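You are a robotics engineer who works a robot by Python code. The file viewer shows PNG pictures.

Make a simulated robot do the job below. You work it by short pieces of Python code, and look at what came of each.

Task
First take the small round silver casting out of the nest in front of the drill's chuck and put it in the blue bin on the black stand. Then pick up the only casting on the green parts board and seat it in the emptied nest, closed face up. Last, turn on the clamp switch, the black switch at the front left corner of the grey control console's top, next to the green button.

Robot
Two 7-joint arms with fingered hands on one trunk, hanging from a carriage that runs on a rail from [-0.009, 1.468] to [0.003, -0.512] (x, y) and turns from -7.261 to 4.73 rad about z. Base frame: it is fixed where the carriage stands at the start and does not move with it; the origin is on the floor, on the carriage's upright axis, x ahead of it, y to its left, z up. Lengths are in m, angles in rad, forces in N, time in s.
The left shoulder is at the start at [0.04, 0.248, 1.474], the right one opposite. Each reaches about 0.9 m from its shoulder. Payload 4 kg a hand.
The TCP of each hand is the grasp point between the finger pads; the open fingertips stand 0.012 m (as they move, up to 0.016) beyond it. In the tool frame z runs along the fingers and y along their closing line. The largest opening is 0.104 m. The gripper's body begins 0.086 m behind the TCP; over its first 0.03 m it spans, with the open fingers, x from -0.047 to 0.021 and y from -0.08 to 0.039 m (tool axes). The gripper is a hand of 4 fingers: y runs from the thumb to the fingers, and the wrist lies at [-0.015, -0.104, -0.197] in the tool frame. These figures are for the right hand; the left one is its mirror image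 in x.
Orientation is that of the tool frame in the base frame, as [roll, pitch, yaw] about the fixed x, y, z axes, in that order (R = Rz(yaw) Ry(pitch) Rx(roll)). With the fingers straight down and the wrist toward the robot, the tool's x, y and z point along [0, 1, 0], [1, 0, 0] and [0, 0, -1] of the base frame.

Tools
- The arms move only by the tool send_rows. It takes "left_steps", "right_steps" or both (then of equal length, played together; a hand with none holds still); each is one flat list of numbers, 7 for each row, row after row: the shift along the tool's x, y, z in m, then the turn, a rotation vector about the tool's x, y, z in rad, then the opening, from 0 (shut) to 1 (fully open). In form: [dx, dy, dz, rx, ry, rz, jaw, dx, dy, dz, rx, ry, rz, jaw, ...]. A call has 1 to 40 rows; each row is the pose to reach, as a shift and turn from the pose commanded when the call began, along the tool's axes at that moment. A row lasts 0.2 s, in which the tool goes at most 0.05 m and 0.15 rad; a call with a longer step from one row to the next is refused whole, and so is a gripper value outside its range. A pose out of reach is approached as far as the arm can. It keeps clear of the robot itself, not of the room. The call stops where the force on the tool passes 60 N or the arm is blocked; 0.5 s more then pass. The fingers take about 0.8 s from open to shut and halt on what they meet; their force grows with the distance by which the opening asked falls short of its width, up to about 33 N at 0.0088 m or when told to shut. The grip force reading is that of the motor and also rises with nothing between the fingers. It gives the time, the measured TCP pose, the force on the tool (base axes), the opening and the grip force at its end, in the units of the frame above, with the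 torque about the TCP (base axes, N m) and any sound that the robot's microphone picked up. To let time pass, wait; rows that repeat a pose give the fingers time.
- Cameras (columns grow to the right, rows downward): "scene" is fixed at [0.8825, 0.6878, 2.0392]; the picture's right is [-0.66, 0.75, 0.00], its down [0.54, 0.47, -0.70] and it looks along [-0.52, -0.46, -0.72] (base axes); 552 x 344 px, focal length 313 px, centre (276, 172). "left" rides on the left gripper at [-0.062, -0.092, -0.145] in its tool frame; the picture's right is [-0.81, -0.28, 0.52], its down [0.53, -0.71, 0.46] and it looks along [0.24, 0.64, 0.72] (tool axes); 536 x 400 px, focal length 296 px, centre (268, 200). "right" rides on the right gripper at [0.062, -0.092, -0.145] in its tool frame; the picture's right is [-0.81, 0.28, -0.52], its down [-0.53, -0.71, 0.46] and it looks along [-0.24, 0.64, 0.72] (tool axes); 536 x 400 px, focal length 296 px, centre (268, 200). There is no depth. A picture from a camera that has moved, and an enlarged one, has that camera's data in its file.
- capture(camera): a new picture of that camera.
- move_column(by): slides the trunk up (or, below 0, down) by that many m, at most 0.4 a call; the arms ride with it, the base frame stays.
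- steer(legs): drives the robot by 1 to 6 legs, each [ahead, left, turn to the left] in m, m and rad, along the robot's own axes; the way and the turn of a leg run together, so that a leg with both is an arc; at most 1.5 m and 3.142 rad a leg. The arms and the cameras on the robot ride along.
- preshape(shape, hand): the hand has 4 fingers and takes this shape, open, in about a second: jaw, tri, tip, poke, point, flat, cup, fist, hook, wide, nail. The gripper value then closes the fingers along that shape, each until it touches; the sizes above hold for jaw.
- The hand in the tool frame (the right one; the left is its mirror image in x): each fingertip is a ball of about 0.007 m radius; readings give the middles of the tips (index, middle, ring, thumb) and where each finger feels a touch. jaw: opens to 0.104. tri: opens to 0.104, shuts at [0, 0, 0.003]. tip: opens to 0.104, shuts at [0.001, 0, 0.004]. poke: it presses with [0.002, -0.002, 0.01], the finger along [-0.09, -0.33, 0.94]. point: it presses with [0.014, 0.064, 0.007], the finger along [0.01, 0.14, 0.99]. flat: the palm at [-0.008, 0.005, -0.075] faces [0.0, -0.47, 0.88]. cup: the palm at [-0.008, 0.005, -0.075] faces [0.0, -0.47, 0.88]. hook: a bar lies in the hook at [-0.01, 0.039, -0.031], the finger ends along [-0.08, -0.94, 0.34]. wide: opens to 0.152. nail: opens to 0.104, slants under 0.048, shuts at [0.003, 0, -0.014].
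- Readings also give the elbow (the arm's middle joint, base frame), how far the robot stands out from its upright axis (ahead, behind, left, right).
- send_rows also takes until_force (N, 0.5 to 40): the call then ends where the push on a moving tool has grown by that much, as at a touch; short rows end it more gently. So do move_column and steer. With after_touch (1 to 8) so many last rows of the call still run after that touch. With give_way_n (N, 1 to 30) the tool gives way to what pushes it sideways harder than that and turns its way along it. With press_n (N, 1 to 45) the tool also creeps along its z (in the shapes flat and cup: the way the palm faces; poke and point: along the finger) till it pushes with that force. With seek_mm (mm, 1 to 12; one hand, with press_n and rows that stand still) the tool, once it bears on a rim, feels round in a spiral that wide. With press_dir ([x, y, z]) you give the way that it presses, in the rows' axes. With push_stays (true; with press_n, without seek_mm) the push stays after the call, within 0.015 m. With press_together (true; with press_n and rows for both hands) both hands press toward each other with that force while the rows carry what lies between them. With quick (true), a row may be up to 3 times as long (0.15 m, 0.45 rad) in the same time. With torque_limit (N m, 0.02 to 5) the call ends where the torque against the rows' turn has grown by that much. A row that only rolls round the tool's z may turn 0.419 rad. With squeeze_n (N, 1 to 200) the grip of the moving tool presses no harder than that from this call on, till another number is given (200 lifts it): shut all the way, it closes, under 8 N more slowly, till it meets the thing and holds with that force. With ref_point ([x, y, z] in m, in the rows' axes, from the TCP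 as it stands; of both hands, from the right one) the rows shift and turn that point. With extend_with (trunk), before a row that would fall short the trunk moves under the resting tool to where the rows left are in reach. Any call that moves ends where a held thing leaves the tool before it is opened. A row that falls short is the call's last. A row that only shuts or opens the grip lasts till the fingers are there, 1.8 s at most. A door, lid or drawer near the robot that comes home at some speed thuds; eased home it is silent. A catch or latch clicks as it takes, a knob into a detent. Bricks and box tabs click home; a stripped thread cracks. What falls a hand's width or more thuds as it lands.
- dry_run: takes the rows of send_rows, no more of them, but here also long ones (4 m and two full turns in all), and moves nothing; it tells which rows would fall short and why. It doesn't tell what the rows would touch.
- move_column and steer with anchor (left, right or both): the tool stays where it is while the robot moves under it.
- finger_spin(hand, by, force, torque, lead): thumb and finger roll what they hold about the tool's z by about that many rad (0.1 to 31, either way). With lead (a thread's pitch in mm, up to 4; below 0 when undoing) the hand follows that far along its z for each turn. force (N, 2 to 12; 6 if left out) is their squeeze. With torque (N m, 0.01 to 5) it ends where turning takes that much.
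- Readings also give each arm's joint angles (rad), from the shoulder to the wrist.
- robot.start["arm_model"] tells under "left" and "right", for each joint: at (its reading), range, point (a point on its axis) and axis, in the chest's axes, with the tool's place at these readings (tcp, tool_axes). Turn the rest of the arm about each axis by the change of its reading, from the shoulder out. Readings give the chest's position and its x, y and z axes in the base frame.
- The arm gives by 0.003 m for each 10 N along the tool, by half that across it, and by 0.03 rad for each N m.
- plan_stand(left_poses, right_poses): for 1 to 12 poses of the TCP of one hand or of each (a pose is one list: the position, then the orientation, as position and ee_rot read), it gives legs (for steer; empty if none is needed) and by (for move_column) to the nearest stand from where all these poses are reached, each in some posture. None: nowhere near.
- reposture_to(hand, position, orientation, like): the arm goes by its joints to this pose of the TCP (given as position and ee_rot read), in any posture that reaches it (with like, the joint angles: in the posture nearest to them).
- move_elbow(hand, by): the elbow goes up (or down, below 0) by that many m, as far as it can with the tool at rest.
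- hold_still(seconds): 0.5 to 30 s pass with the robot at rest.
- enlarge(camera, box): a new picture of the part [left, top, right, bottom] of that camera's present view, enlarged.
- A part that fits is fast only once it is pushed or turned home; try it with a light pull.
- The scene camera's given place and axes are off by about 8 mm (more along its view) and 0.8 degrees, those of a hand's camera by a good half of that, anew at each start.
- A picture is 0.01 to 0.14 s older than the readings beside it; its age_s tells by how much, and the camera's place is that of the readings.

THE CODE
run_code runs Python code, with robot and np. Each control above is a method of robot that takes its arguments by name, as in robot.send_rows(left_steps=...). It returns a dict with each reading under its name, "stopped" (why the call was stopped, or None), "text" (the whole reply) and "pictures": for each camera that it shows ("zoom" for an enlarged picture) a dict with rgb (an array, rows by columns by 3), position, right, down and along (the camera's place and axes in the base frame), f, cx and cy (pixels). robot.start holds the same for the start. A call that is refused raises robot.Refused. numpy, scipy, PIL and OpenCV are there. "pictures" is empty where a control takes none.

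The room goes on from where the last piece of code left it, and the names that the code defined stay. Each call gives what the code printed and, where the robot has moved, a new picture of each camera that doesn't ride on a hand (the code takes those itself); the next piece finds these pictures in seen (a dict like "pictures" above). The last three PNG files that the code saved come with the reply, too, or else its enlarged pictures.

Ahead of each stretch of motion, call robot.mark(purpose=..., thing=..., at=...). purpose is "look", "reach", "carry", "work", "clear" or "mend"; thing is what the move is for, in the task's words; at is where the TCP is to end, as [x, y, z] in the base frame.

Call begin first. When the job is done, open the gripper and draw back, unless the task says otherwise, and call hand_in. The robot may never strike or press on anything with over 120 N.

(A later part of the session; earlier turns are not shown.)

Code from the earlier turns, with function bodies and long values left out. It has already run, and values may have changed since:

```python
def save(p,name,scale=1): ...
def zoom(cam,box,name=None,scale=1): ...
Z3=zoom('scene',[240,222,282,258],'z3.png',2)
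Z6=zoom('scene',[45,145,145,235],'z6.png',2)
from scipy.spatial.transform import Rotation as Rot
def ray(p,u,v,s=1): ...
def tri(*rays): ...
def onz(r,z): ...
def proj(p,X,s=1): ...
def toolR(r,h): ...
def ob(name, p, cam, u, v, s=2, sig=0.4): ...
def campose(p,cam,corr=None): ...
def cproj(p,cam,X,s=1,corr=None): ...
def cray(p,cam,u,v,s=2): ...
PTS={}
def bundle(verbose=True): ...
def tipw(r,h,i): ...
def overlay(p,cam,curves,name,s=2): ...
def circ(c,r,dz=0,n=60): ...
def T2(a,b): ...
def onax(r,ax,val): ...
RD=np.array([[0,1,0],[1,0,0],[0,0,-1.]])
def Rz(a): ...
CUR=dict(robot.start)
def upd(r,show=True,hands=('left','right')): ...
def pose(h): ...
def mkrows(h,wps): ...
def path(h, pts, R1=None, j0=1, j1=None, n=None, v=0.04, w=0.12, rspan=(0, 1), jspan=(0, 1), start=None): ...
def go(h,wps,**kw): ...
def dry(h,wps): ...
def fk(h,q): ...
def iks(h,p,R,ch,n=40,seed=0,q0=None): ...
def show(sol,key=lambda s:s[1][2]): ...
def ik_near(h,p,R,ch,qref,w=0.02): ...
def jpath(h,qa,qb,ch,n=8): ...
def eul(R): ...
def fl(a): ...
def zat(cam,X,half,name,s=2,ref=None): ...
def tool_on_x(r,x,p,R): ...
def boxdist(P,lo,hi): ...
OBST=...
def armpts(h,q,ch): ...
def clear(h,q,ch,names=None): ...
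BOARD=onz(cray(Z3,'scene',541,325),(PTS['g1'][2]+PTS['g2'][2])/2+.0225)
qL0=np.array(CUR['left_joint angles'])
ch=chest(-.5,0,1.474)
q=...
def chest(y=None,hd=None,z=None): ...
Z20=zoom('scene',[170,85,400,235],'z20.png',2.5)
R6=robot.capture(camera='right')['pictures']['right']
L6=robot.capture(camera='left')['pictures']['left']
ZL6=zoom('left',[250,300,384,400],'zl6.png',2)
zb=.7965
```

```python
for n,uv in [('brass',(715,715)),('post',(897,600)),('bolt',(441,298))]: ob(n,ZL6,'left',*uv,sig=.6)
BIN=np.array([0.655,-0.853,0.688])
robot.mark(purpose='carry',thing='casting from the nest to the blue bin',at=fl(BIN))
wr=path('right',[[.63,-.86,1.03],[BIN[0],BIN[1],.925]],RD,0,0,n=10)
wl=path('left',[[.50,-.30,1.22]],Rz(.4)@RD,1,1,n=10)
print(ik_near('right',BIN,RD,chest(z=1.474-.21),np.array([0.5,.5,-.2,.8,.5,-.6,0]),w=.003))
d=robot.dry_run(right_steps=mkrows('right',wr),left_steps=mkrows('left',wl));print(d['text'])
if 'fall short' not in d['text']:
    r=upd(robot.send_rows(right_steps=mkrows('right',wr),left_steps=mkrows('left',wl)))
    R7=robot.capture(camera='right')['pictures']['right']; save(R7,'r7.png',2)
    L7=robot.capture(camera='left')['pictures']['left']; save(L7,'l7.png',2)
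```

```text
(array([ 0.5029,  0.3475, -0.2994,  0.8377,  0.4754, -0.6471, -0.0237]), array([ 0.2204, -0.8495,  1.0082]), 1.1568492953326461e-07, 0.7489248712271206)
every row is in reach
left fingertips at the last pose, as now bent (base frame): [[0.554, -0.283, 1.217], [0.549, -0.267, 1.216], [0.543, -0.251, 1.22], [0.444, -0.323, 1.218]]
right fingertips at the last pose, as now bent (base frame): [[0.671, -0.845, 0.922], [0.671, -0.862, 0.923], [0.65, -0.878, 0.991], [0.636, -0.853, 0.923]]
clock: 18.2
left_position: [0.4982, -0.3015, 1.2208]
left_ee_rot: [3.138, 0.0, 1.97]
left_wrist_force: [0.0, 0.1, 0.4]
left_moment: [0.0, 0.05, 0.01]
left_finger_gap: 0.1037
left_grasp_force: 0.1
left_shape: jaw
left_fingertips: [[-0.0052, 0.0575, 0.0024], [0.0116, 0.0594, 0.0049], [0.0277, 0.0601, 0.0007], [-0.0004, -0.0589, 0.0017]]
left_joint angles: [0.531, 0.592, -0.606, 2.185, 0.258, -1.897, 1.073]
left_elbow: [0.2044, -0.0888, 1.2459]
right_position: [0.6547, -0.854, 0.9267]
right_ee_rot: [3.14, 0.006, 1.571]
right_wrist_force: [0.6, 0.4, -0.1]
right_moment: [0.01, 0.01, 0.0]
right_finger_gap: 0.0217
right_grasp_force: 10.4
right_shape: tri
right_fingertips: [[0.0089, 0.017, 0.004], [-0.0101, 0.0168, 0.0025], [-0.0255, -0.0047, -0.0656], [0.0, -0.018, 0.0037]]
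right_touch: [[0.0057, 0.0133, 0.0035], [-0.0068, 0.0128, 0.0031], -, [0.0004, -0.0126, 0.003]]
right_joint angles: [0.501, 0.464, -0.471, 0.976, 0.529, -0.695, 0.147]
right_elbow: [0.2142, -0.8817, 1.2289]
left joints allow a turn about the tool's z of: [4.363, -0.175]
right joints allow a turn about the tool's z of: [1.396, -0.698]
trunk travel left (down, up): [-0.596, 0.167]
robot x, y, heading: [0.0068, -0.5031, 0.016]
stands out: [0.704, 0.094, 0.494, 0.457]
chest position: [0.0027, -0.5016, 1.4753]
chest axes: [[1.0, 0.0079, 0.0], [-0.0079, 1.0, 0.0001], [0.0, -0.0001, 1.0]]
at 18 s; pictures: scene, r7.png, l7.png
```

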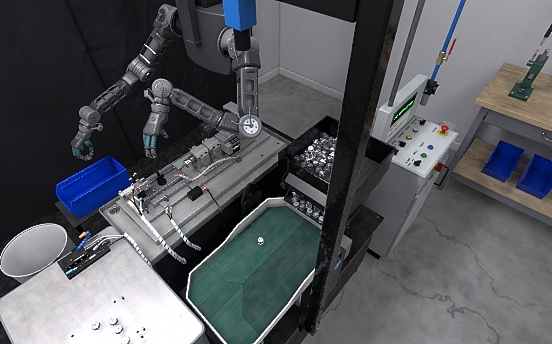

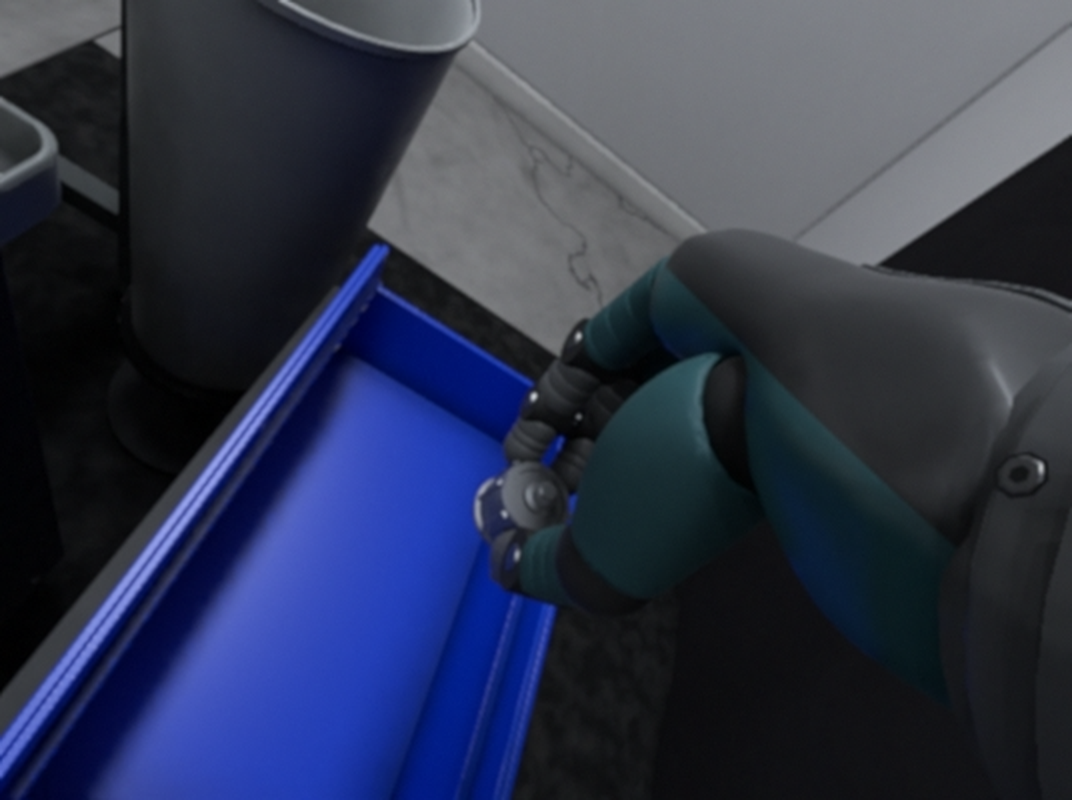

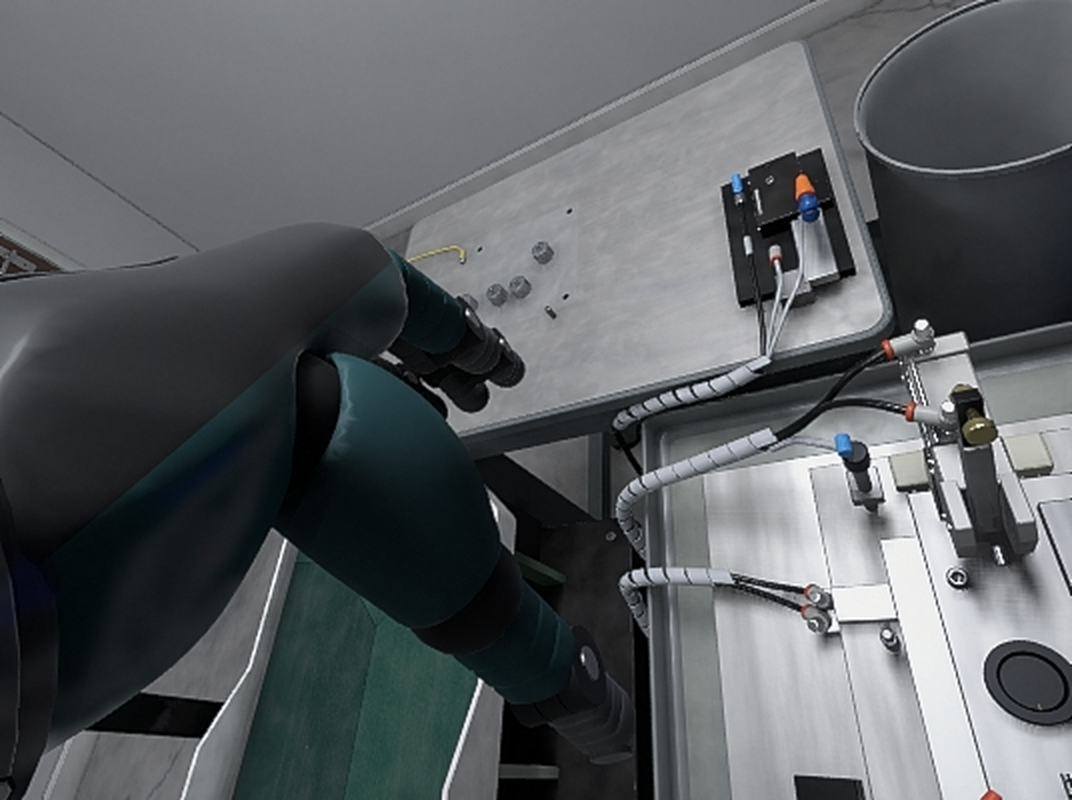

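```python
ZL7=zoom('left',[402,275,536,375],'zl7.png',2)
ZL7b=zoom('left',[220,90,320,165],'zl7b.png',2)
r=upd(robot.move_column(by=-0.215))
Zs8=zat('scene',[.65,-.85,.78],40,'zs8.png')
```

```text
zl7.png (400, 536, 3) {'f': 1182.0, 'cx': -536.0, 'cy': -300.0}
zl7b.png (400, 536, 3) {'f': 1576.0, 'cx': 257.3, 'cy': 586.7}
clock: 21.4
left_position: [0.4996, -0.3003, 1.0064]
left_ee_rot: [3.137, 0.0, 1.966]
left_wrist_force: [-0.1, -0.5, 0.1]
left_moment: [-0.01, -0.01, -0.01]
left_finger_gap: 0.1037
left_grasp_force: 0.1
left_shape: jaw
left_fingertips: [[-0.0052, 0.0575, 0.0024], [0.0116, 0.0594, 0.0049], [0.0277, 0.0601, 0.0007], [-0.0004, -0.0589, 0.0017]]
left_joint angles: [0.534, 0.602, -0.614, 2.185, 0.267, -1.892, 1.084]
left_elbow: [0.2021, -0.0838, 1.0371]
right_position: [0.6532, -0.8537, 0.7119]
right_ee_rot: [3.14, 0.006, 1.573]
right_wrist_force: [-0.4, -0.2, -0.1]
right_moment: [0.02, 0.03, 0.01]
right_finger_gap: 0.0217
right_grasp_force: 10.4
right_shape: tri
right_fingertips: [[0.0089, 0.017, 0.004], [-0.0101, 0.0168, 0.0025], [-0.0255, -0.0047, -0.0656], [0.0, -0.018, 0.0037]]
right_touch: [[0.0066, 0.0135, 0.0042], [-0.0066, 0.0133, 0.0028], -, [0.0, -0.0135, 0.0034]]
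right_joint angles: [0.503, 0.464, -0.473, 0.974, 0.529, -0.693, 0.145]
right_elbow: [0.2133, -0.8841, 1.0158]
trunk travel left (down, up): [-0.381, 0.382]
robot x, y, heading: [0.0068, -0.5031, 0.016]
stands out: [0.704, 0.094, 0.497, 0.457]
chest position: [0.0037, -0.5019, 1.2626]
chest axes: [[1.0, 0.0079, -0.0001], [-0.0079, 1.0, 0.0], [0.0001, 0.0, 1.0]]
zs8.png (344, 552, 3) {'f': 1347.4, 'cx': 1032.8, 'cy': 163.4}
at 21 s; pictures: scene, zl7.png, zl7b.png, zs8.png
```

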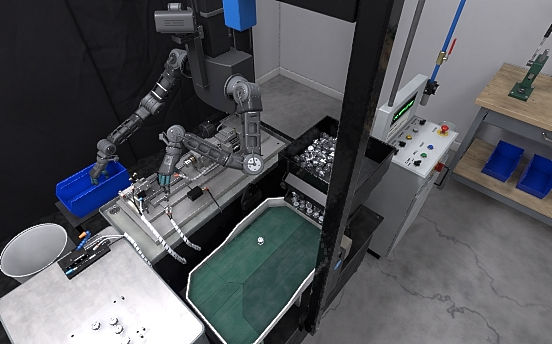

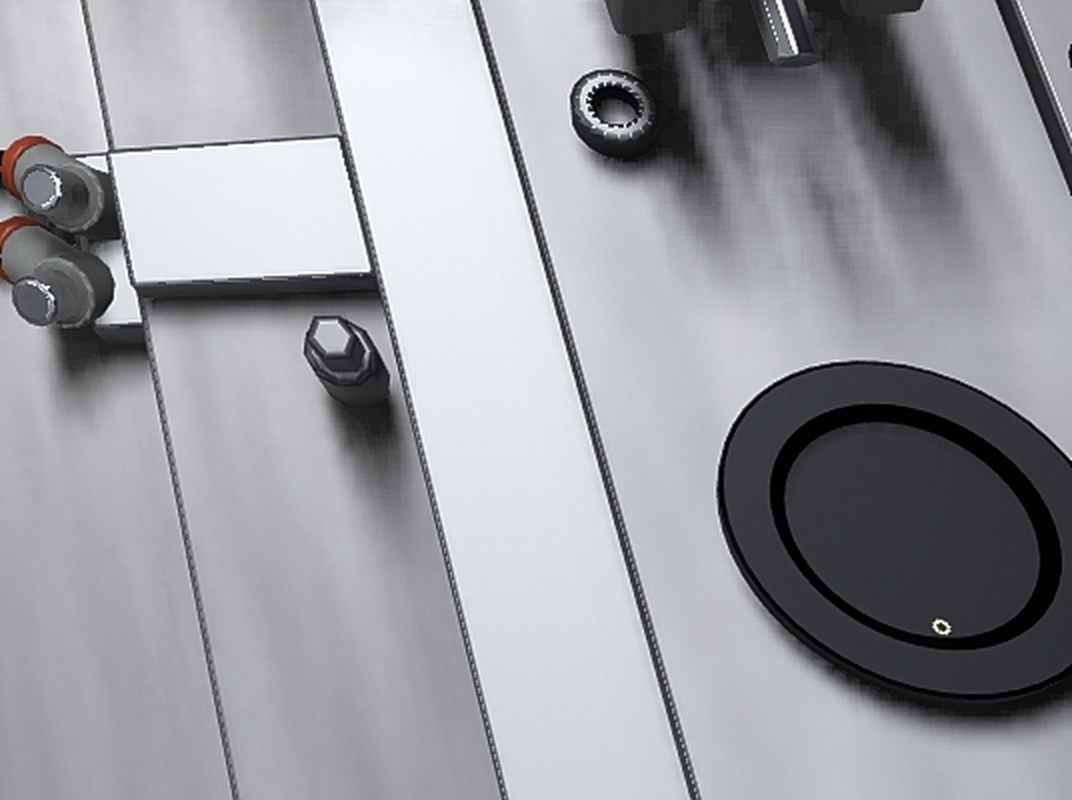

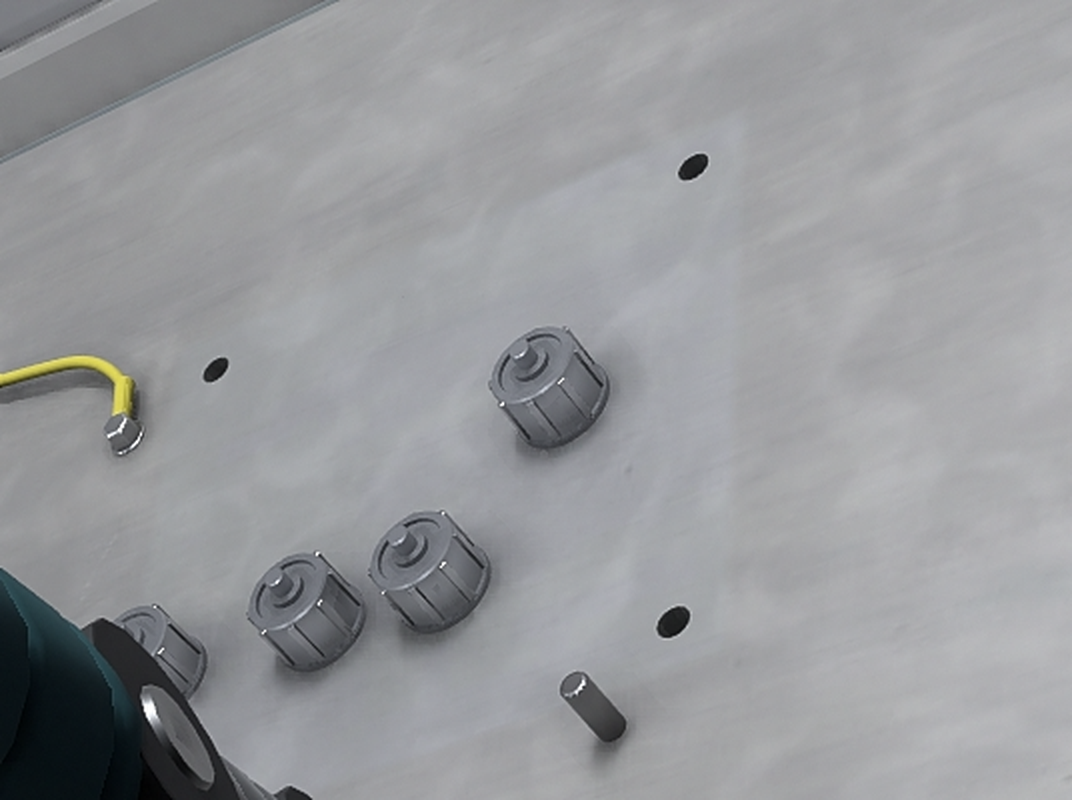

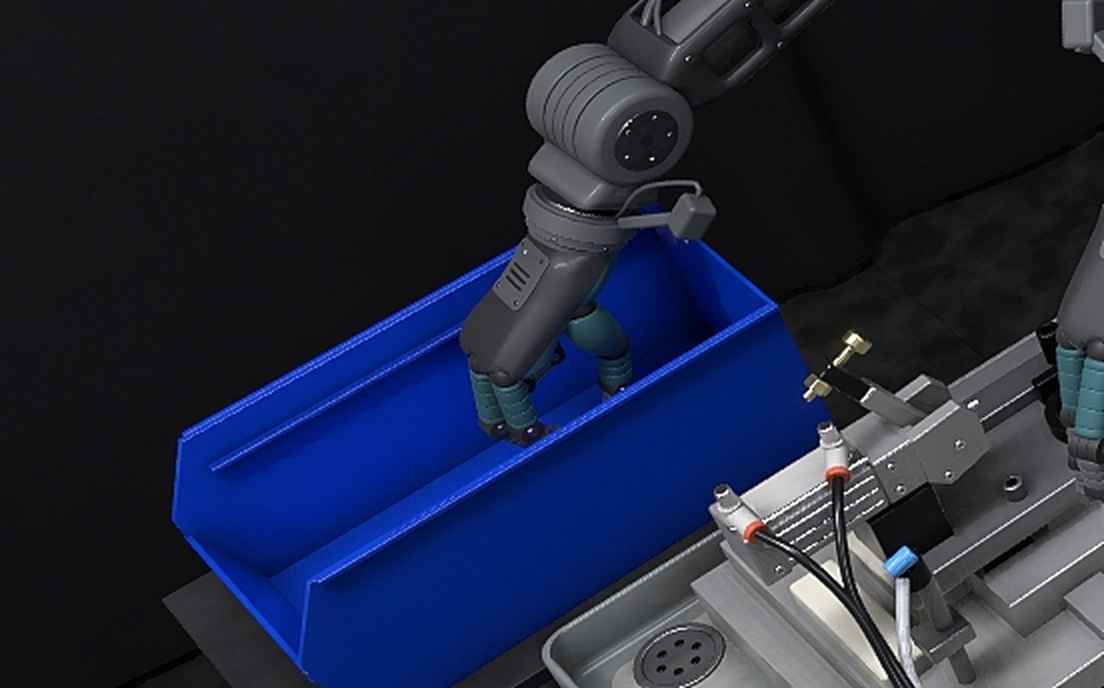

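```python
p,R=pose('right')
w=[(np.array([p[0],p[1],z]),R,0) for z in np.linspace(p[2],0.682,9)[1:]]
r=go('right',w,until_force=2.5)
R8=robot.capture(camera='right')['pictures']['right']; save(R8,'r8.png',2)
L8=robot.capture(camera='left')['pictures']['left']; save(L8,'l8.png',2)
```

```text
clock: 23.6
left_position: [0.4998, -0.3003, 1.006]
left_ee_rot: [3.137, 0.0, 1.968]
left_wrist_force: [-0.1, 0.4, 0.8]
left_moment: [-0.02, 0.02, 0.0]
left_finger_gap: 0.1037
left_grasp_force: 0.0
left_shape: jaw
left_fingertips: [[-0.0052, 0.0575, 0.0024], [0.0116, 0.0594, 0.0049], [0.0277, 0.0601, 0.0007], [-0.0004, -0.0589, 0.0017]]
left_joint angles: [0.534, 0.602, -0.614, 2.183, 0.267, -1.892, 1.084]
left_elbow: [0.2021, -0.0838, 1.0371]
right_position: [0.6546, -0.8527, 0.6883]
right_ee_rot: [3.14, 0.006, 1.573]
right_wrist_force: [-0.9, -1.1, 1.3]
right_moment: [-0.03, -0.03, 0.02]
right_finger_gap: 0.0218
right_grasp_force: 9.6
right_shape: tri
right_fingertips: [[0.0088, 0.017, 0.0027], [-0.0101, 0.0168, 0.0025], [-0.0255, -0.0047, -0.0656], [-0.0001, -0.0189, 0.0037]]
right_touch: [[0.006, 0.0128, 0.0031], [-0.0059, 0.0128, 0.0038], -, [-0.0004, -0.013, 0.003]]
right_joint angles: [0.525, 0.428, -0.482, 0.866, 0.543, -0.621, 0.103]
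right_elbow: [0.2205, -0.8673, 1.0164]
right joints allow a turn about the tool's z of: [1.222, -0.524]
trunk travel left (down, up): [-0.384, 0.379]
robot x, y, heading: [0.0068, -0.5031, 0.016]
stands out: [0.704, 0.094, 0.497, 0.445]
chest position: [0.0039, -0.5019, 1.2625]
chest axes: [[1.0, 0.0079, 0.0001], [-0.0079, 1.0, 0.0], [-0.0001, 0.0, 1.0]]
stopped in row 8 (right hand): the force on the tool changed by as much as was asked; the commanded pose now lies on the row's line, as far along as the tool got
at 24 s; pictures: scene, r8.png, l8.png
```

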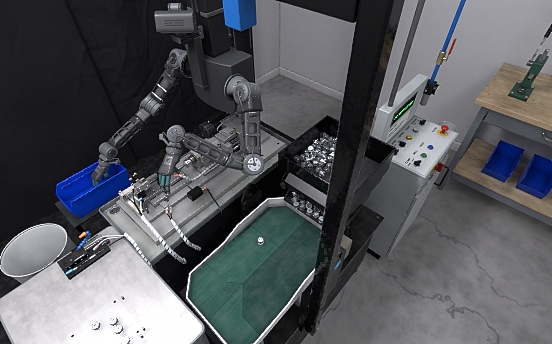

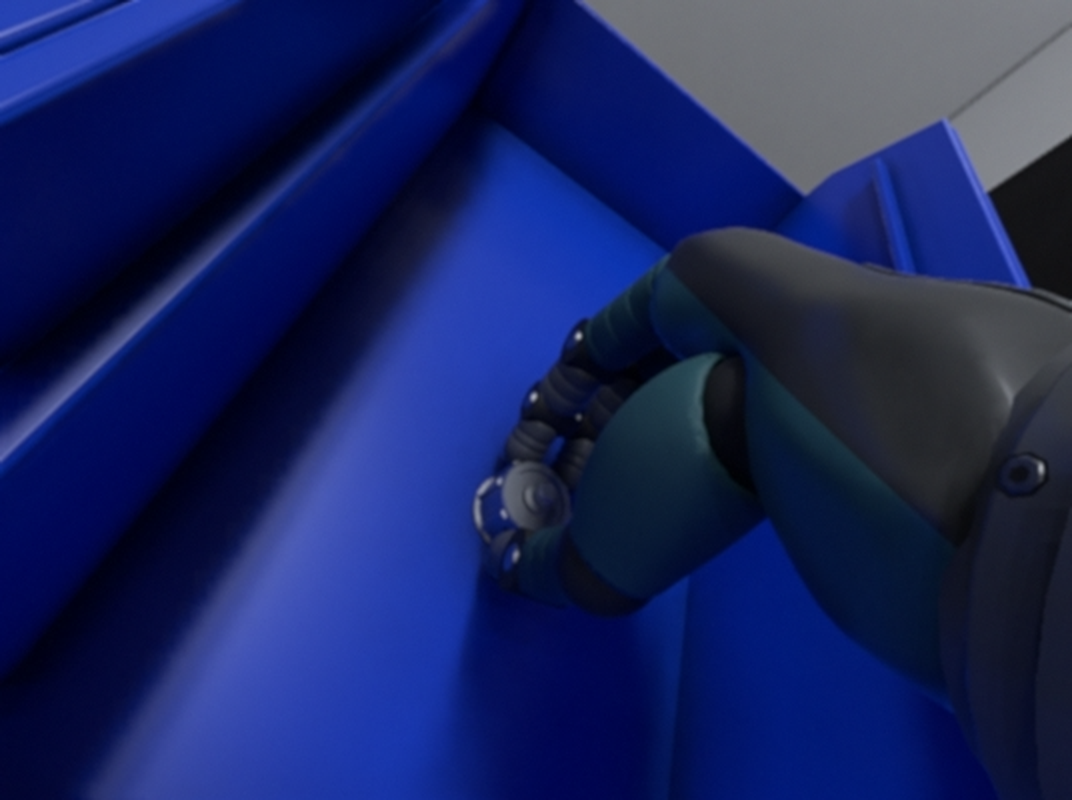

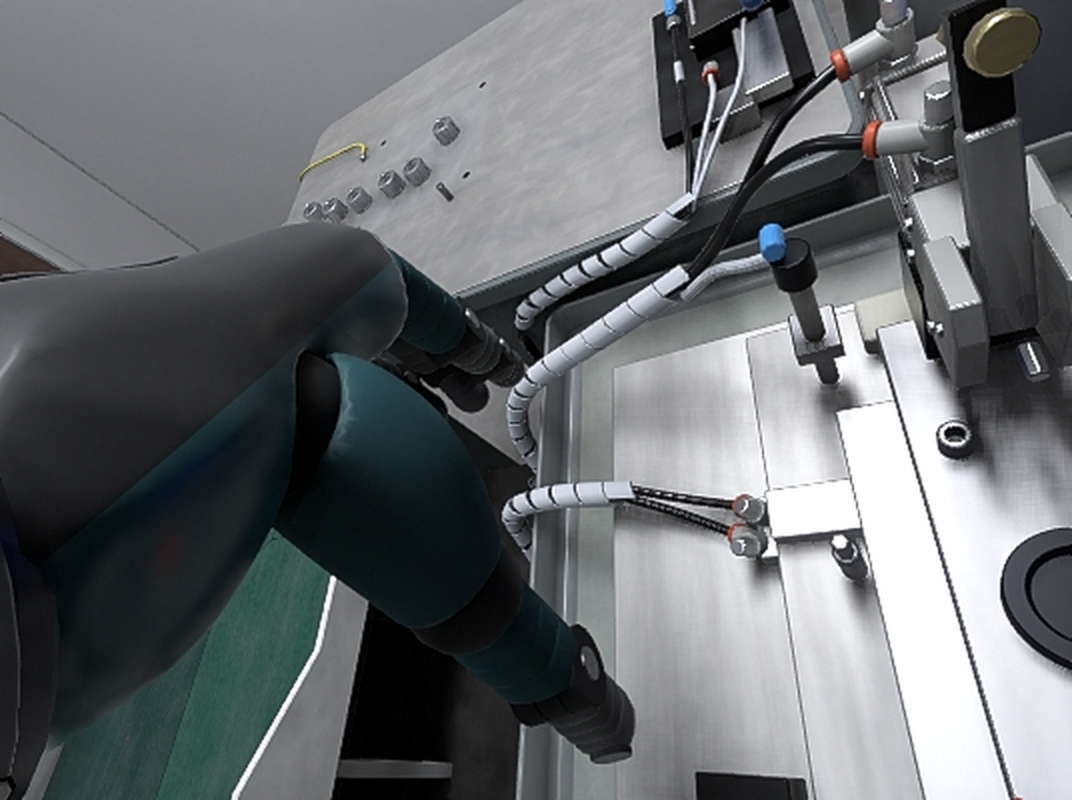

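```python
ZL8=zoom('left',[402,200,536,300])
robot.mark(purpose='clear',thing='casting in the blue bin',at=[0.655,-0.853,0.93])
p,R=pose('right')
w=[(p,R,.3),(p,R,.42),(p+[0,0,.004],R,.42),(p+[0,0,.014],R,.42),(p+[0,0,.026],R,.42)]
r=go('right',w)
R9=robot.capture(camera='right')['pictures']['right']; save(R9,'r9.png',2)
OBST['hopper']=([-.24,0.018,0.6],[.135,.39,1.125]); OBST['chute']=([.1,.04,.8],[.19,.37,1.02])
OBST['motor']=([-.15,-.56,.6],[-.03,-.38,1.06]); OBST['drill']=([-.1,-.52,.6],[.33,-.36,.98])
def swivel_family(h,p,R,ch,qstart,n=14,step=.12):
    # walk the null space both ways
    out=[]
    q,e,err,m=ik_near(h,p,R,ch,qstart,w=.003)
    if err>1e-3: return out
    out.append((q,e,m))
    for sg in (1,-1):
        qq=q.copy(); prev=None
        for k in range(n):
            a0,b0,_=fk(h,qq); J=np.zeros((6,7))
            for i in range(7):
                d=np.zeros(7);d[i]=1e-5;a,b,_=fk(h,qq+d);J[:,i]=np.r_[a-a0,Rot.from_matrix(b@b0.T).as_rotvec()]/1e-5
            nv=np.linalg.svd(J)[2][-1]
            if prev is None: nv=nv*sg*np.sign(nv[2])
            elif nv@prev<0: nv=-nv
            prev=nv
            qq,e,err,m=ik_near(h,p,R,ch,qq+nv*step*2,w=.003)
            if err>1e-3 or m<0.02: break
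            out.append((qq,e,m)) if sg==1 else out.insert(0,(qq,e,m))
    return out
for zc,yaw in [(1.474,1.2),(1.474,1.57),(1.474,1.9),(1.43,1.57),(1.43,1.9)]:
    c2=chest(z=zc); print('---',zc,yaw)
    for q,e,m in swivel_family('left',BOARD+[0,0,-.007],Rz(yaw)@RD,c2,np.array([.4,.6,-.3,1.0,.3,-.9,.3]),n=10,step=.2):
        cl=clear('left',q,c2); print(np.round(q,2),np.round(e,2),round(m,2),cl.get('hopper'),cl.get('chute'))
```

```text
.0, 0.0079, 0.0001], [-0.0079, 1.0, 0.0001], [-0.0001, -0.0001, 1.0]]
--- 1.474 1.2
[ 1.03  0.92 -2.46  1.1   0.48 -0.58  2.69] [ 0.21 -0.01  1.34] 0.11 0.138 0.118
[ 0.88  1.   -2.15  1.1   0.44 -0.62  2.52] [0.18 0.01 1.33] 0.41 0.124 0.115
[ 0.7   1.04 -1.84  1.1   0.39 -0.66  2.37] [0.16 0.01 1.32] 0.63 0.109 0.109
[ 0.51  1.05 -1.52  1.1   0.34 -0.7   2.24] [0.13 0.01 1.31] 0.77 0.094 0.103
[ 0.31  1.03 -1.2   1.1   0.28 -0.72  2.1 ] [0.11 0.01 1.3 ] 0.9 0.079 0.097
[ 0.14  0.97 -0.89  1.1   0.22 -0.75  1.96] [0.09 0.   1.28] 1.04 0.063 0.091
[ 0.    0.88 -0.58  1.1   0.14 -0.77  1.79] [ 0.07 -0.01  1.25] 1.07 0.049 0.085
[-0.09  0.75 -0.29  1.1   0.04 -0.78  1.6 ] [ 0.05 -0.04  1.23] 1.06 0.042 0.08
[-0.12  0.59 -0.02  1.1  -0.06 -0.78  1.39] [ 0.04 -0.07  1.2 ] 0.99 0.053 0.078
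[-0.1   0.42  0.24  1.1  -0.17 -0.76  1.16] [ 0.04 -0.11  1.18] 0.82 0.075 0.083
[-0.04  0.26  0.48  1.1  -0.28 -0.72  0.93] [ 0.06 -0.16  1.16] 0.66 0.098 0.09
[ 0.06  0.12  0.73  1.1  -0.38 -0.67  0.7 ] [ 0.08 -0.19  1.16] 0.52 0.118 0.099
[ 0.19  0.01  0.98  1.1  -0.45 -0.61  0.46] [ 0.12 -0.22  1.16] 0.41 0.137 0.109
[ 0.34 -0.06  1.24  1.1  -0.5  -0.54  0.21] [ 0.16 -0.24  1.17] 0.34 0.152 0.117
[ 0.49 -0.1   1.49  1.1  -0.53 -0.47 -0.04] [ 0.2  -0.25  1.19] 0.31 0.163 0.121
[ 0.63 -0.09  1.73  1.1  -0.51 -0.4  -0.32] [ 0.23 -0.25  1.21] 0.31 0.17 0.125
[ 0.76 -0.06  1.94  1.1  -0.44 -0.35 -0.61] [ 0.26 -0.24  1.23] 0.35 0.175 0.126
[ 0.86 -0.    2.12  1.1  -0.33 -0.31 -0.92] [ 0.28 -0.23  1.25] 0.4 0.178 0.126
[ 0.95  0.06  2.28  1.1  -0.19 -0.28 -1.24] [ 0.29 -0.21  1.27] 0.29 0.179 0.126
[ 1.01  0.12  2.42  1.1  -0.03 -0.27 -1.57] [ 0.3  -0.19  1.29] 0.14 0.18 0.126
--- 1.474 1.57
[ 0.98  0.88 -2.32  1.02  0.89 -0.72  2.57] [ 0.22 -0.02  1.33] 0.24 0.156 0.149
[ 0.83  0.94 -2.01  1.02  0.77 -0.8   2.47] [ 0.19 -0.01  1.32] 0.54 0.14 0.142
[ 0.66  0.97 -1.69  1.02  0.65 -0.86  2.37] [ 0.16 -0.    1.31] 0.63 0.124 0.136
[ 0.48  0.97 -1.37  1.02  0.54 -0.91  2.27] [ 0.14 -0.    1.29] 0.73 0.107 0.128
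[ 0.31  0.93 -1.05  1.02  0.42 -0.96  2.16] [ 0.12 -0.01  1.27] 0.84 0.089 0.12
[ 0.17  0.86 -0.74  1.02  0.28 -0.99  2.04] [ 0.1  -0.02  1.25] 0.96 0.073 0.112
[ 0.06  0.75 -0.44  1.02  0.13 -1.02  1.9 ] [ 0.08 -0.04  1.23] 0.98 0.064 0.105
[ 0.01  0.61 -0.16  1.02 -0.04 -1.02  1.74] [ 0.07 -0.07  1.21] 0.98 0.069 0.103
[ 0.    0.46  0.11  1.02 -0.22 -1.01  1.57] [ 0.07 -0.11  1.18] 0.86 0.09 0.106
[ 0.04  0.3   0.37  1.02 -0.41 -0.96  1.4 ] [ 0.08 -0.15  1.17] 0.7 0.115 0.115
[ 0.12  0.16  0.63  1.02 -0.59 -0.89  1.24] [ 0.1  -0.18  1.16] 0.56 0.138 0.127
[ 0.23  0.04  0.89  1.02 -0.77 -0.79  1.09] [ 0.13 -0.21  1.16] 0.44 0.16 0.139
[ 0.37 -0.04  1.16  1.02 -0.94 -0.68  0.94] [ 0.17 -0.24  1.17] 0.36 0.178 0.148
[ 0.51 -0.08  1.43  1.02 -1.11 -0.56  0.82] [ 0.21 -0.25  1.19] 0.32 0.191 0.156
[ 0.67 -0.08  1.71  1.02 -1.28 -0.43  0.71] [ 0.24 -0.25  1.22] 0.32 0.202 0.16
[ 0.81 -0.04  1.97  1.02 -1.47 -0.29  0.63] [ 0.27 -0.24  1.24] 0.36 0.208 0.163
[ 0.93  0.02  2.2   1.02 -1.71 -0.17  0.64] [ 0.29 -0.22  1.27] 0.37 0.211 0.164
[ 0.99  0.07  2.33  1.02 -1.99 -0.1   0.79] [ 0.3  -0.21  1.28] 0.24 0.212 0.164
[ 1.02  0.1   2.39  1.02 -2.3  -0.07  1.02] [ 0.3  -0.2   1.29] 0.17 0.212 0.164
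--- 1.474 1.9
[ 1.01  0.77 -2.41  0.87  1.32 -0.79  2.55] [ 0.24 -0.04  1.32] 0.16 0.182 0.178
[ 0.89  0.84 -2.1   0.87  1.13 -0.88  2.5 ] [ 0.21 -0.03  1.31] 0.46 0.165 0.171
[ 0.75  0.88 -1.79  0.87  0.95 -0.96  2.45] [ 0.19 -0.02  1.3 ] 0.56 0.147 0.162
[ 0.6   0.88 -1.47  0.87  0.79 -1.03  2.38] [ 0.17 -0.02  1.29] 0.62 0.131 0.154
[ 0.45  0.86 -1.16  0.87  0.62 -1.09  2.3 ] [ 0.15 -0.03  1.27] 0.7 0.115 0.146
[ 0.32  0.8  -0.85  0.87  0.45 -1.14  2.21] [ 0.13 -0.04  1.25] 0.8 0.1 0.137
[ 0.22  0.72 -0.55  0.87  0.26 -1.17  2.1 ] [ 0.12 -0.05  1.23] 0.83 0.09 0.13
[ 0.16  0.6  -0.26  0.87  0.05 -1.19  1.98] [ 0.11 -0.07  1.21] 0.82 0.092 0.126
[ 0.14  0.48  0.01  0.87 -0.17 -1.18  1.85] [ 0.11 -0.1   1.19] 0.82 0.106 0.128
[ 0.16  0.34  0.28  0.87 -0.4  -1.15  1.72] [ 0.12 -0.14  1.18] 0.75 0.126 0.136
[ 0.22  0.22  0.54  0.87 -0.63 -1.09  1.6 ] [ 0.13 -0.17  1.17] 0.62 0.149 0.148
[ 0.3   0.11  0.81  0.87 -0.86 -1.    1.49] [ 0.16 -0.19  1.17] 0.52 0.171 0.159
[ 0.41  0.04  1.07  0.87 -1.09 -0.9   1.41] [ 0.18 -0.21  1.18] 0.44 0.19 0.17
[ 0.53 -0.01  1.34  0.87 -1.32 -0.79  1.35] [ 0.21 -0.23  1.2 ] 0.39 0.206 0.178
[ 0.65 -0.02  1.6   0.87 -1.57 -0.67  1.33] [ 0.24 -0.23  1.22] 0.38 0.217 0.178
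[ 0.77 -0.01  1.84  0.87 -1.84 -0.56  1.35] [ 0.26 -0.22  1.24] 0.4 0.225 0.178
[ 0.87  0.03  2.06  0.87 -2.12 -0.47  1.43] [ 0.28 -0.21  1.25] 0.43 0.229 0.178
[ 0.95  0.08  2.24  0.87 -2.43 -0.41  1.56] [ 0.29 -0.2   1.27] 0.33 0.231 0.178
[ 1.    0.14  2.39  0.87 -2.75 -0.37  1.73] [ 0.3  -0.19  1.28] 0.11 0.232 0.178
--- 1.43 1.57
[ 1.16  0.99 -2.4   1.23  0.84 -0.79  2.59] [0.21 0.01 1.33] 0.16 0.152 0.146
[ 0.98  1.07 -2.09  1.23  0.75 -0.87  2.48] [0.18 0.02 1.32] 0.47 0.134 0.139
[ 0.78  1.1  -1.78  1.23  0.67 -0.93  2.39] [0.16 0.02 1.3 ] 0.61 0.118 0.132
[ 0.57  1.11 -1.47  1.23  0.58 -0.98  2.31] [0.14 0.02 1.29] 0.7 0.1 0.124
[ 0.36  1.08 -1.15  1.23  0.5  -1.03  2.22] [0.11 0.02 1.27] 0.79 0.082 0.115
[ 0.18  1.02 -0.84  1.23  0.4  -1.07  2.11] [0.09 0.01 1.25] 0.89 0.063 0.106
[ 0.03  0.92 -0.54  1.23  0.27 -1.11  1.98] [ 0.07 -0.    1.22] 0.89 0.043 0.097
[-0.06  0.78 -0.26  1.23  0.12 -1.14  1.82] [ 0.05 -0.03  1.19] 0.87 0.039 0.089
[-0.1   0.61 -0.01  1.23 -0.05 -1.15  1.65] [ 0.05 -0.07  1.16] 0.86 0.06 0.088
[-0.07  0.42  0.23  1.23 -0.22 -1.12  1.46] [ 0.05 -0.11  1.14] 0.83 0.089 0.097
[-0.01  0.25  0.46  1.23 -0.4  -1.07  1.27] [ 0.07 -0.16  1.12] 0.65 0.116 0.11
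[ 0.1   0.09  0.69  1.23 -0.57 -0.99  1.1 ] [ 0.1  -0.2   1.11] 0.49 0.144 0.127
[ 0.23 -0.04  0.94  1.23 -0.73 -0.89  0.93] [ 0.13 -0.24  1.12] 0.37 0.167 0.141
[ 0.39 -0.12  1.19  1.23 -0.87 -0.77  0.77] [ 0.18 -0.26  1.13] 0.28 0.185 0.152
[ 0.56 -0.17  1.46  1.23 -1.   -0.63  0.62] [ 0.22 -0.28  1.16] 0.24 0.199 0.158
[ 0.74 -0.16  1.72  1.23 -1.12 -0.49  0.47] [ 0.26 -0.27  1.19] 0.24 0.208 0.163
[ 0.91 -0.11  1.98  1.23 -1.23 -0.34  0.32] [ 0.29 -0.26  1.22] 0.29 0.213 0.164
[ 1.06 -0.03  2.22  1.23 -1.29 -0.19  0.13] [ 0.32 -0.24  1.25] 0.34 0.216 0.164
[ 1.14  0.05  2.37  1.23 -1.2  -0.09 -0.11] [ 0.33 -0.21  1.28] 0.19 0.216 0.164
[ 1.17  0.08  2.43  1.23 -0.97 -0.05 -0.41] [ 0.33 -0.2   1.28] 0.13 0.217 0.164
--- 1.43 1.9
[ 1.19  0.89 -2.49  1.11  1.24 -0.85  2.62] [ 0.24 -0.01  1.33] 0.08 0.179 0.177
[ 1.05  0.97 -2.19  1.11  1.08 -0.95  2.56] [0.21 0.   1.31] 0.38 0.159 0.167
[ 0.87  1.02 -1.88  1.11  0.95 -1.03  2.5 ] [0.18 0.01 1.3 ] 0.5 0.14 0.157
[ 0.69  1.03 -1.56  1.11  0.82 -1.11  2.44] [0.16 0.01 1.28] 0.57 0.121 0.148
[ 0.5   1.02 -1.25  1.11  0.69 -1.17  2.36] [0.14 0.01 1.26] 0.64 0.102 0.137
[ 0.32  0.97 -0.94  1.11  0.56 -1.23  2.28] [0.12 0.   1.24] 0.73 0.081 0.126
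[ 0.18  0.88 -0.64  1.11  0.4  -1.28  2.17] [ 0.1  -0.01  1.22] 0.73 0.062 0.115
[ 0.08  0.76 -0.36  1.11  0.21 -1.32  2.04] [ 0.09 -0.04  1.19] 0.69 0.054 0.107
[ 0.04  0.61 -0.09  1.11  0.01 -1.33  1.9 ] [ 0.08 -0.07  1.16] 0.67 0.07 0.105
[ 0.05  0.45  0.15  1.11 -0.21 -1.32  1.75] [ 0.08 -0.11  1.14] 0.69 0.098 0.112
[ 0.09  0.29  0.39  1.11 -0.43 -1.27  1.6 ] [ 0.1  -0.15  1.13] 0.69 0.126 0.126
[ 0.18  0.15  0.63  1.11 -0.65 -1.19  1.46] [ 0.12 -0.19  1.12] 0.55 0.156 0.144
[ 0.29  0.03  0.87  1.11 -0.86 -1.08  1.33] [ 0.15 -0.22  1.13] 0.43 0.181 0.16
[ 0.43 -0.06  1.13  1.11 -1.06 -0.96  1.23] [ 0.19 -0.24  1.14] 0.34 0.202 0.175
[ 0.58 -0.11  1.38  1.11 -1.27 -0.83  1.16] [ 0.22 -0.26  1.16] 0.29 0.218 0.178
[ 0.73 -0.12  1.64  1.11 -1.49 -0.69  1.12] [ 0.26 -0.26  1.19] 0.28 0.229 0.178
[ 0.88 -0.09  1.88  1.11 -1.72 -0.55  1.13] [ 0.29 -0.25  1.21] 0.31 0.233 0.178
[ 1.   -0.04  2.09  1.11 -1.99 -0.43  1.2 ] [ 0.31 -0.24  1.24] 0.36 0.233 0.178
[ 1.08  0.02  2.25  1.11 -2.29 -0.35  1.34] [ 0.32 -0.22  1.26] 0.31 0.233 0.178
[ 1.15  0.08  2.38  1.11 -2.6  -0.3   1.53] [ 0.33 -0.21  1.28] 0.18 0.233 0.178
at 26 s; pictures: scene, r9.png
```

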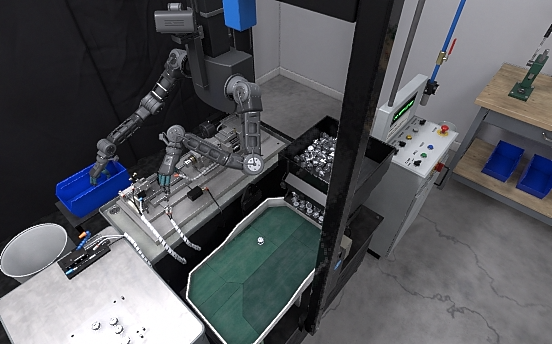

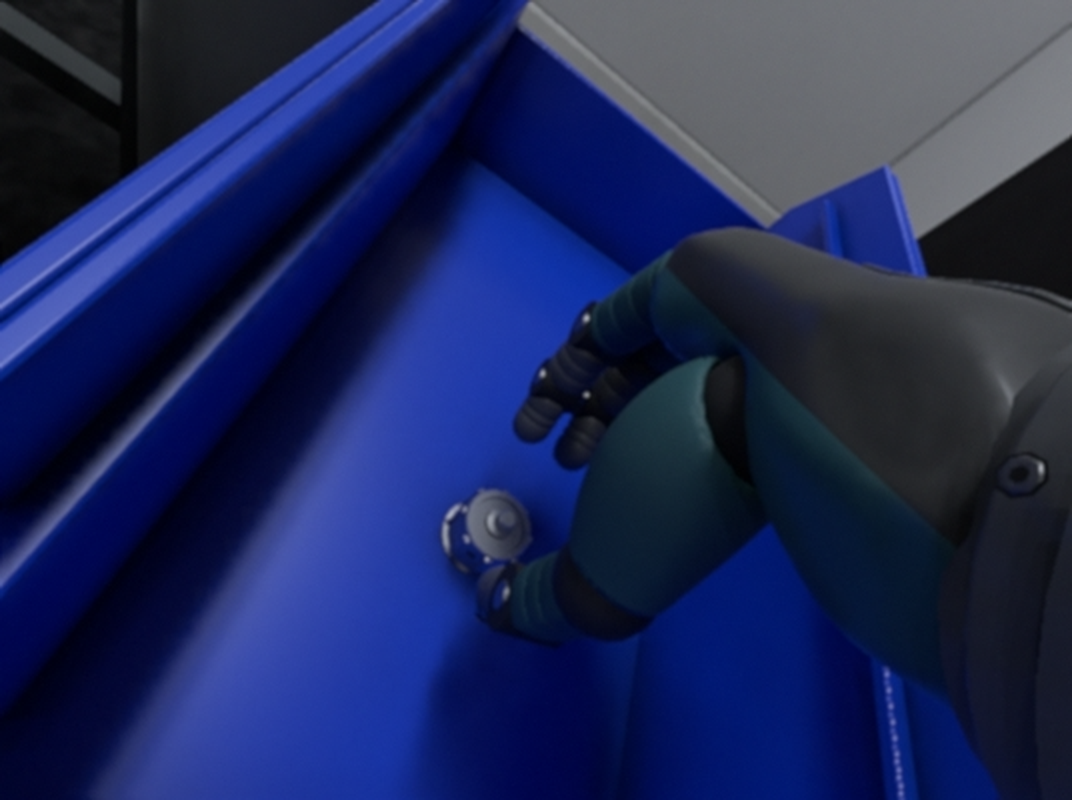

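```python
r=upd(robot.move_column(by=0.212))
for n,uv in [('brass',(941,627)),('bolt',(612,104)),('hex',(328,335))]: ob(n,ZL7,'left',*uv,sig=.7)
for n,uv in [('c1',(522,350)),('c2',(399,536)),('c3',(278,579)),('h1',(673,621)),('h2',(693,166)),('p1',(573,684))]: ob(n,ZL7b,'left',*uv,sig=.7)
bundle(['knob','post','bolt','hex','brass','g1','g2','c1'])
BOARD=onz(cray(Z3,'scene',541,325),(PTS['g1'][2]+PTS['g2'][2])/2+.0225); print(BOARD)
save(ZL8,'zl8.png',2)
```

```text
clock: 29.3
left_position: [0.4989, -0.2988, 1.2166]
left_ee_rot: [3.139, 0.0, 1.966]
left_wrist_force: [0.6, 0.3, -0.9]
left_moment: [-0.02, -0.01, -0.01]
left_finger_gap: 0.1037
left_grasp_force: 0.0
left_shape: jaw
left_fingertips: [[-0.0052, 0.0575, 0.0024], [0.0116, 0.0594, 0.0049], [0.0277, 0.0601, 0.0007], [-0.0004, -0.0589, 0.0017]]
left_joint angles: [0.538, 0.599, -0.613, 2.185, 0.267, -1.897, 1.082]
left_elbow: [0.2011, -0.0836, 1.245]
right_position: [0.654, -0.8537, 0.9267]
right_ee_rot: [3.14, 0.006, 1.571]
right_wrist_force: [0.0, 0.2, 0.2]
right_moment: [-0.01, 0.0, -0.02]
right_finger_gap: 0.0431
right_grasp_force: 0.0
right_shape: tri
right_fingertips: [[0.0082, 0.0291, 0.0043], [-0.0091, 0.0284, 0.0043], [-0.0249, -0.0065, -0.0548], [0.0005, -0.0295, 0.0033]]
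right_joint angles: [0.496, 0.471, -0.469, 0.998, 0.525, -0.709, 0.155]
right_elbow: [0.2119, -0.8838, 1.2262]
trunk travel left (down, up): [-0.596, 0.167]
robot x, y, heading: [0.0068, -0.5031, 0.016]
stands out: [0.711, 0.094, 0.496, 0.46]
chest position: [0.0031, -0.5018, 1.471]
chest axes: [[1.0, 0.0079, 0.0001], [-0.0079, 1.0, 0.0], [-0.0001, 0.0, 1.0]]
knob [ 0.4888 -0.4385  0.918 ] sd [0.0008 0.0006 0.0014] [('s', 0.08), ('r', 0.21), ('r', 0.41), ('r', 0.48)]
post [ 0.4775 -0.4818  0.9222] sd [0.0008 0.0006 0.0013] [('s', 0.08), ('r', 0.17), ('r', 0.62), ('r', 1.06), ('l', 0.2)]
bolt [ 0.55   -0.4185  0.8979] sd [0.0008 0.0006 0.0012] [('s', 0.11), ('r', 0.2), ('r', 0.46), ('r', 0.54), ('r', 0.29), ('l', 0.33), ('l', 0.26)]
hex [ 0.5197 -0.3702  0.8778] sd [0.001  0.0006 0.0016] [('s', 0.02), ('r', 0.13), ('r', 0.23), ('r', 0.52), ('l', 0.19)]
c1 [ 1.0341 -0.0535  0.874 ] sd [0.0016 0.0013 0.0017] [('s', 0.02), ('l', 0.21), ('r', 0.14), ('l', 0.43)]
g1 [0.5587 0.1998 0.7967] sd [0.0011 0.0015 0.0027] [('s', 0.09), ('l', 0.04)]
g2 [0.6496 0.2927 0.796 ] sd [0.0014 0.0017 0.0026] [('s', 0.04), ('l', 0.02)]
brass [ 0.4759 -0.4389  0.8934] sd [0.0007 0.0006 0.0015] [('r', 0.14), ('s', 0.03), ('l', 0.35), ('l', 0.19)]
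scene [-0.0046 -0.0043 -0.0013 -0.0045 -0.0128 -0.0048] [0.0039 0.0043 0.0039 0.0029 0.0026 0.0024]
left [ 0.0011  0.0012  0.003   0.0035 -0.0031  0.0004] [0.0017 0.0016 0.0011 0.0027 0.003  0.0025]
right [ 0.0029  0.0014 -0.004  -0.0014  0.0008  0.0101] [0.0007 0.0007 0.0016 0.0016 0.0019 0.0018]
[0.3692 0.118  0.8189]
at 29 s; pictures: scene, zl8.png
```

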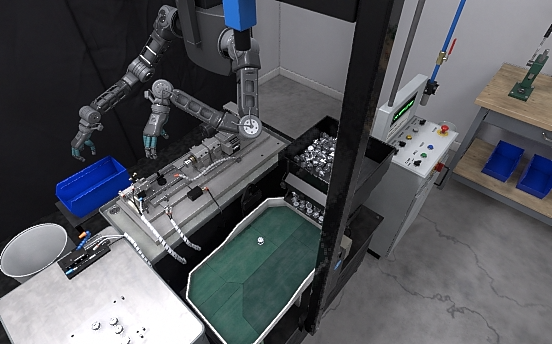

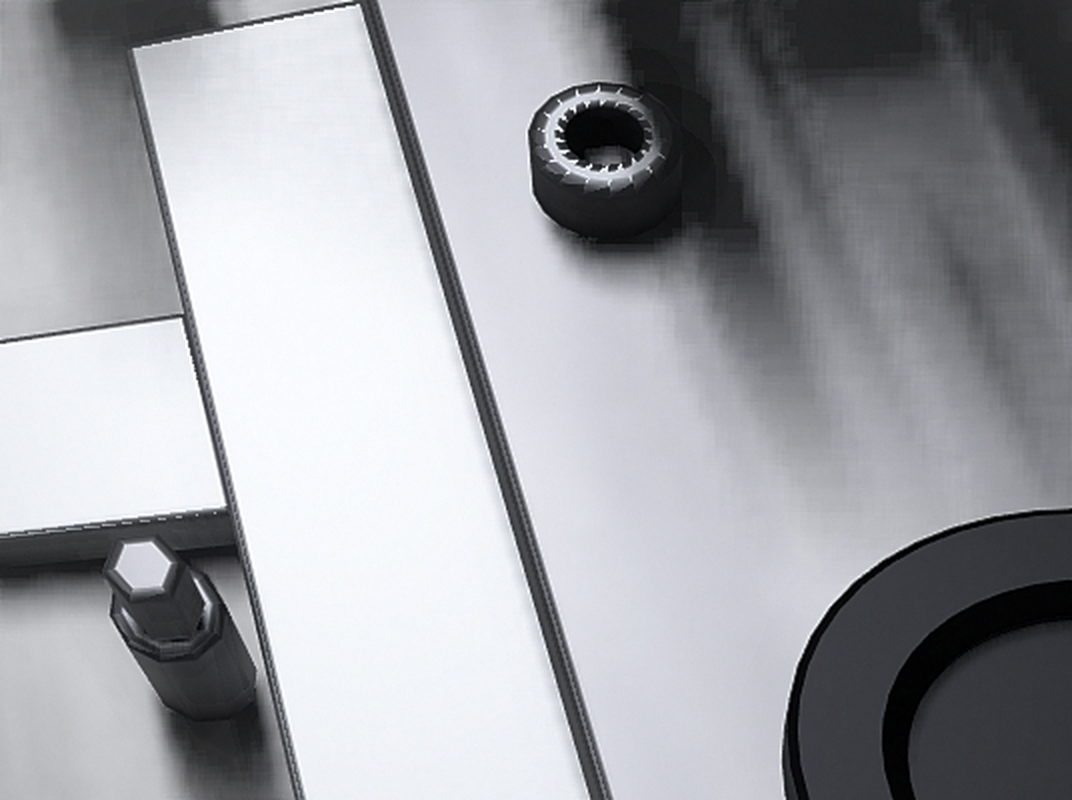

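```python
ob('bolt',ZL8,'left',601,134,sig=1);ob('hex',ZL8,'left',141,567,sig=1)
RB=Rz(1.85)@RD
robot.mark(purpose='reach',thing='casting on the green parts board',at=fl(BOARD+[0,0,-.007]))
w=path('left',[[.42,.02,1.17],[BOARD[0],BOARD[1],1.03],[BOARD[0],BOARD[1],.90]],RB,1,.5,rspan=(0,.9),jspan=(.3,.9))
print(len(w)); d=dry('left',w+[(BOARD+[0,0,-.007],RB,.45)])
q=np.array(CUR['left_joint angles'])
for p,R,j in w[::2]:
    q,e,err,m=ik_near('left',p,R,chest(),q); print(p,np.round(q,2),np.round(e,2),round(m,2),clear('left',q,chest()))
```

```text
20
every row is in reach
left fingertips at the last pose, as now bent (base frame): [[0.358, 0.174, 0.81], [0.341, 0.17, 0.809], [0.324, 0.166, 0.813], [0.384, 0.06, 0.811]]
[ 0.498 -0.295  1.216] [ 0.53  0.61 -0.6   2.19  0.27 -1.89  1.08] [ 0.2  -0.08  1.25] 0.11 {'hopper': 0.169}
[ 0.4904 -0.265   1.2112] [ 0.47  0.66 -0.55  2.21  0.27 -1.9   1.13] [ 0.18 -0.07  1.25] 0.1 {'hopper': 0.155, 'chute': 0.25}
[ 0.475  -0.2054  1.1989] [ 0.34  0.76 -0.42  2.24  0.27 -1.9   1.21] [ 0.15 -0.04  1.25] 0.11 {'hopper': 0.138, 'chute': 0.243}
[ 0.455  -0.1325  1.1781] [ 0.15  0.84 -0.24  2.23  0.27 -1.87  1.32] [ 0.1  -0.01  1.26] 0.13 {'hopper': 0.136, 'chute': 0.244}
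[ 0.4344 -0.0625  1.1495] [-0.04  0.87 -0.06  2.17  0.25 -1.83  1.41] [ 0.06 -0.01  1.26] 0.18 {'hopper': 0.138, 'chute': 0.248}
[0.4136 0.0025 1.1109] [-0.17  0.85  0.06  2.06  0.22 -1.77  1.5 ] [ 0.03 -0.01  1.26] 0.24 {'hopper': 0.135, 'chute': 0.244}
[0.3939 0.0584 1.0598] [-0.21  0.81  0.11  1.89  0.17 -1.7   1.6 ] [ 0.02 -0.02  1.25] 0.31 {'hopper': 0.128, 'chute': 0.208}
[0.3779 0.0989 0.995 ] [-0.16  0.74  0.09  1.65  0.1  -1.63  1.72] [ 0.03 -0.03  1.23] 0.38 {'hopper': 0.103, 'chute': 0.188}
[0.3704 0.1155 0.9352] [-0.09  0.67  0.04  1.44  0.05 -1.53  1.8 ] [ 0.05 -0.05  1.22] 0.48 {'hopper': 0.083, 'chute': 0.166}
[0.3692 0.118  0.9039] [-0.06  0.65  0.    1.33  0.02 -1.45  1.82] [ 0.06 -0.06  1.21] 0.56 {'hopper': 0.078, 'chute': 0.15}
at 29 s; pictures: scene
```

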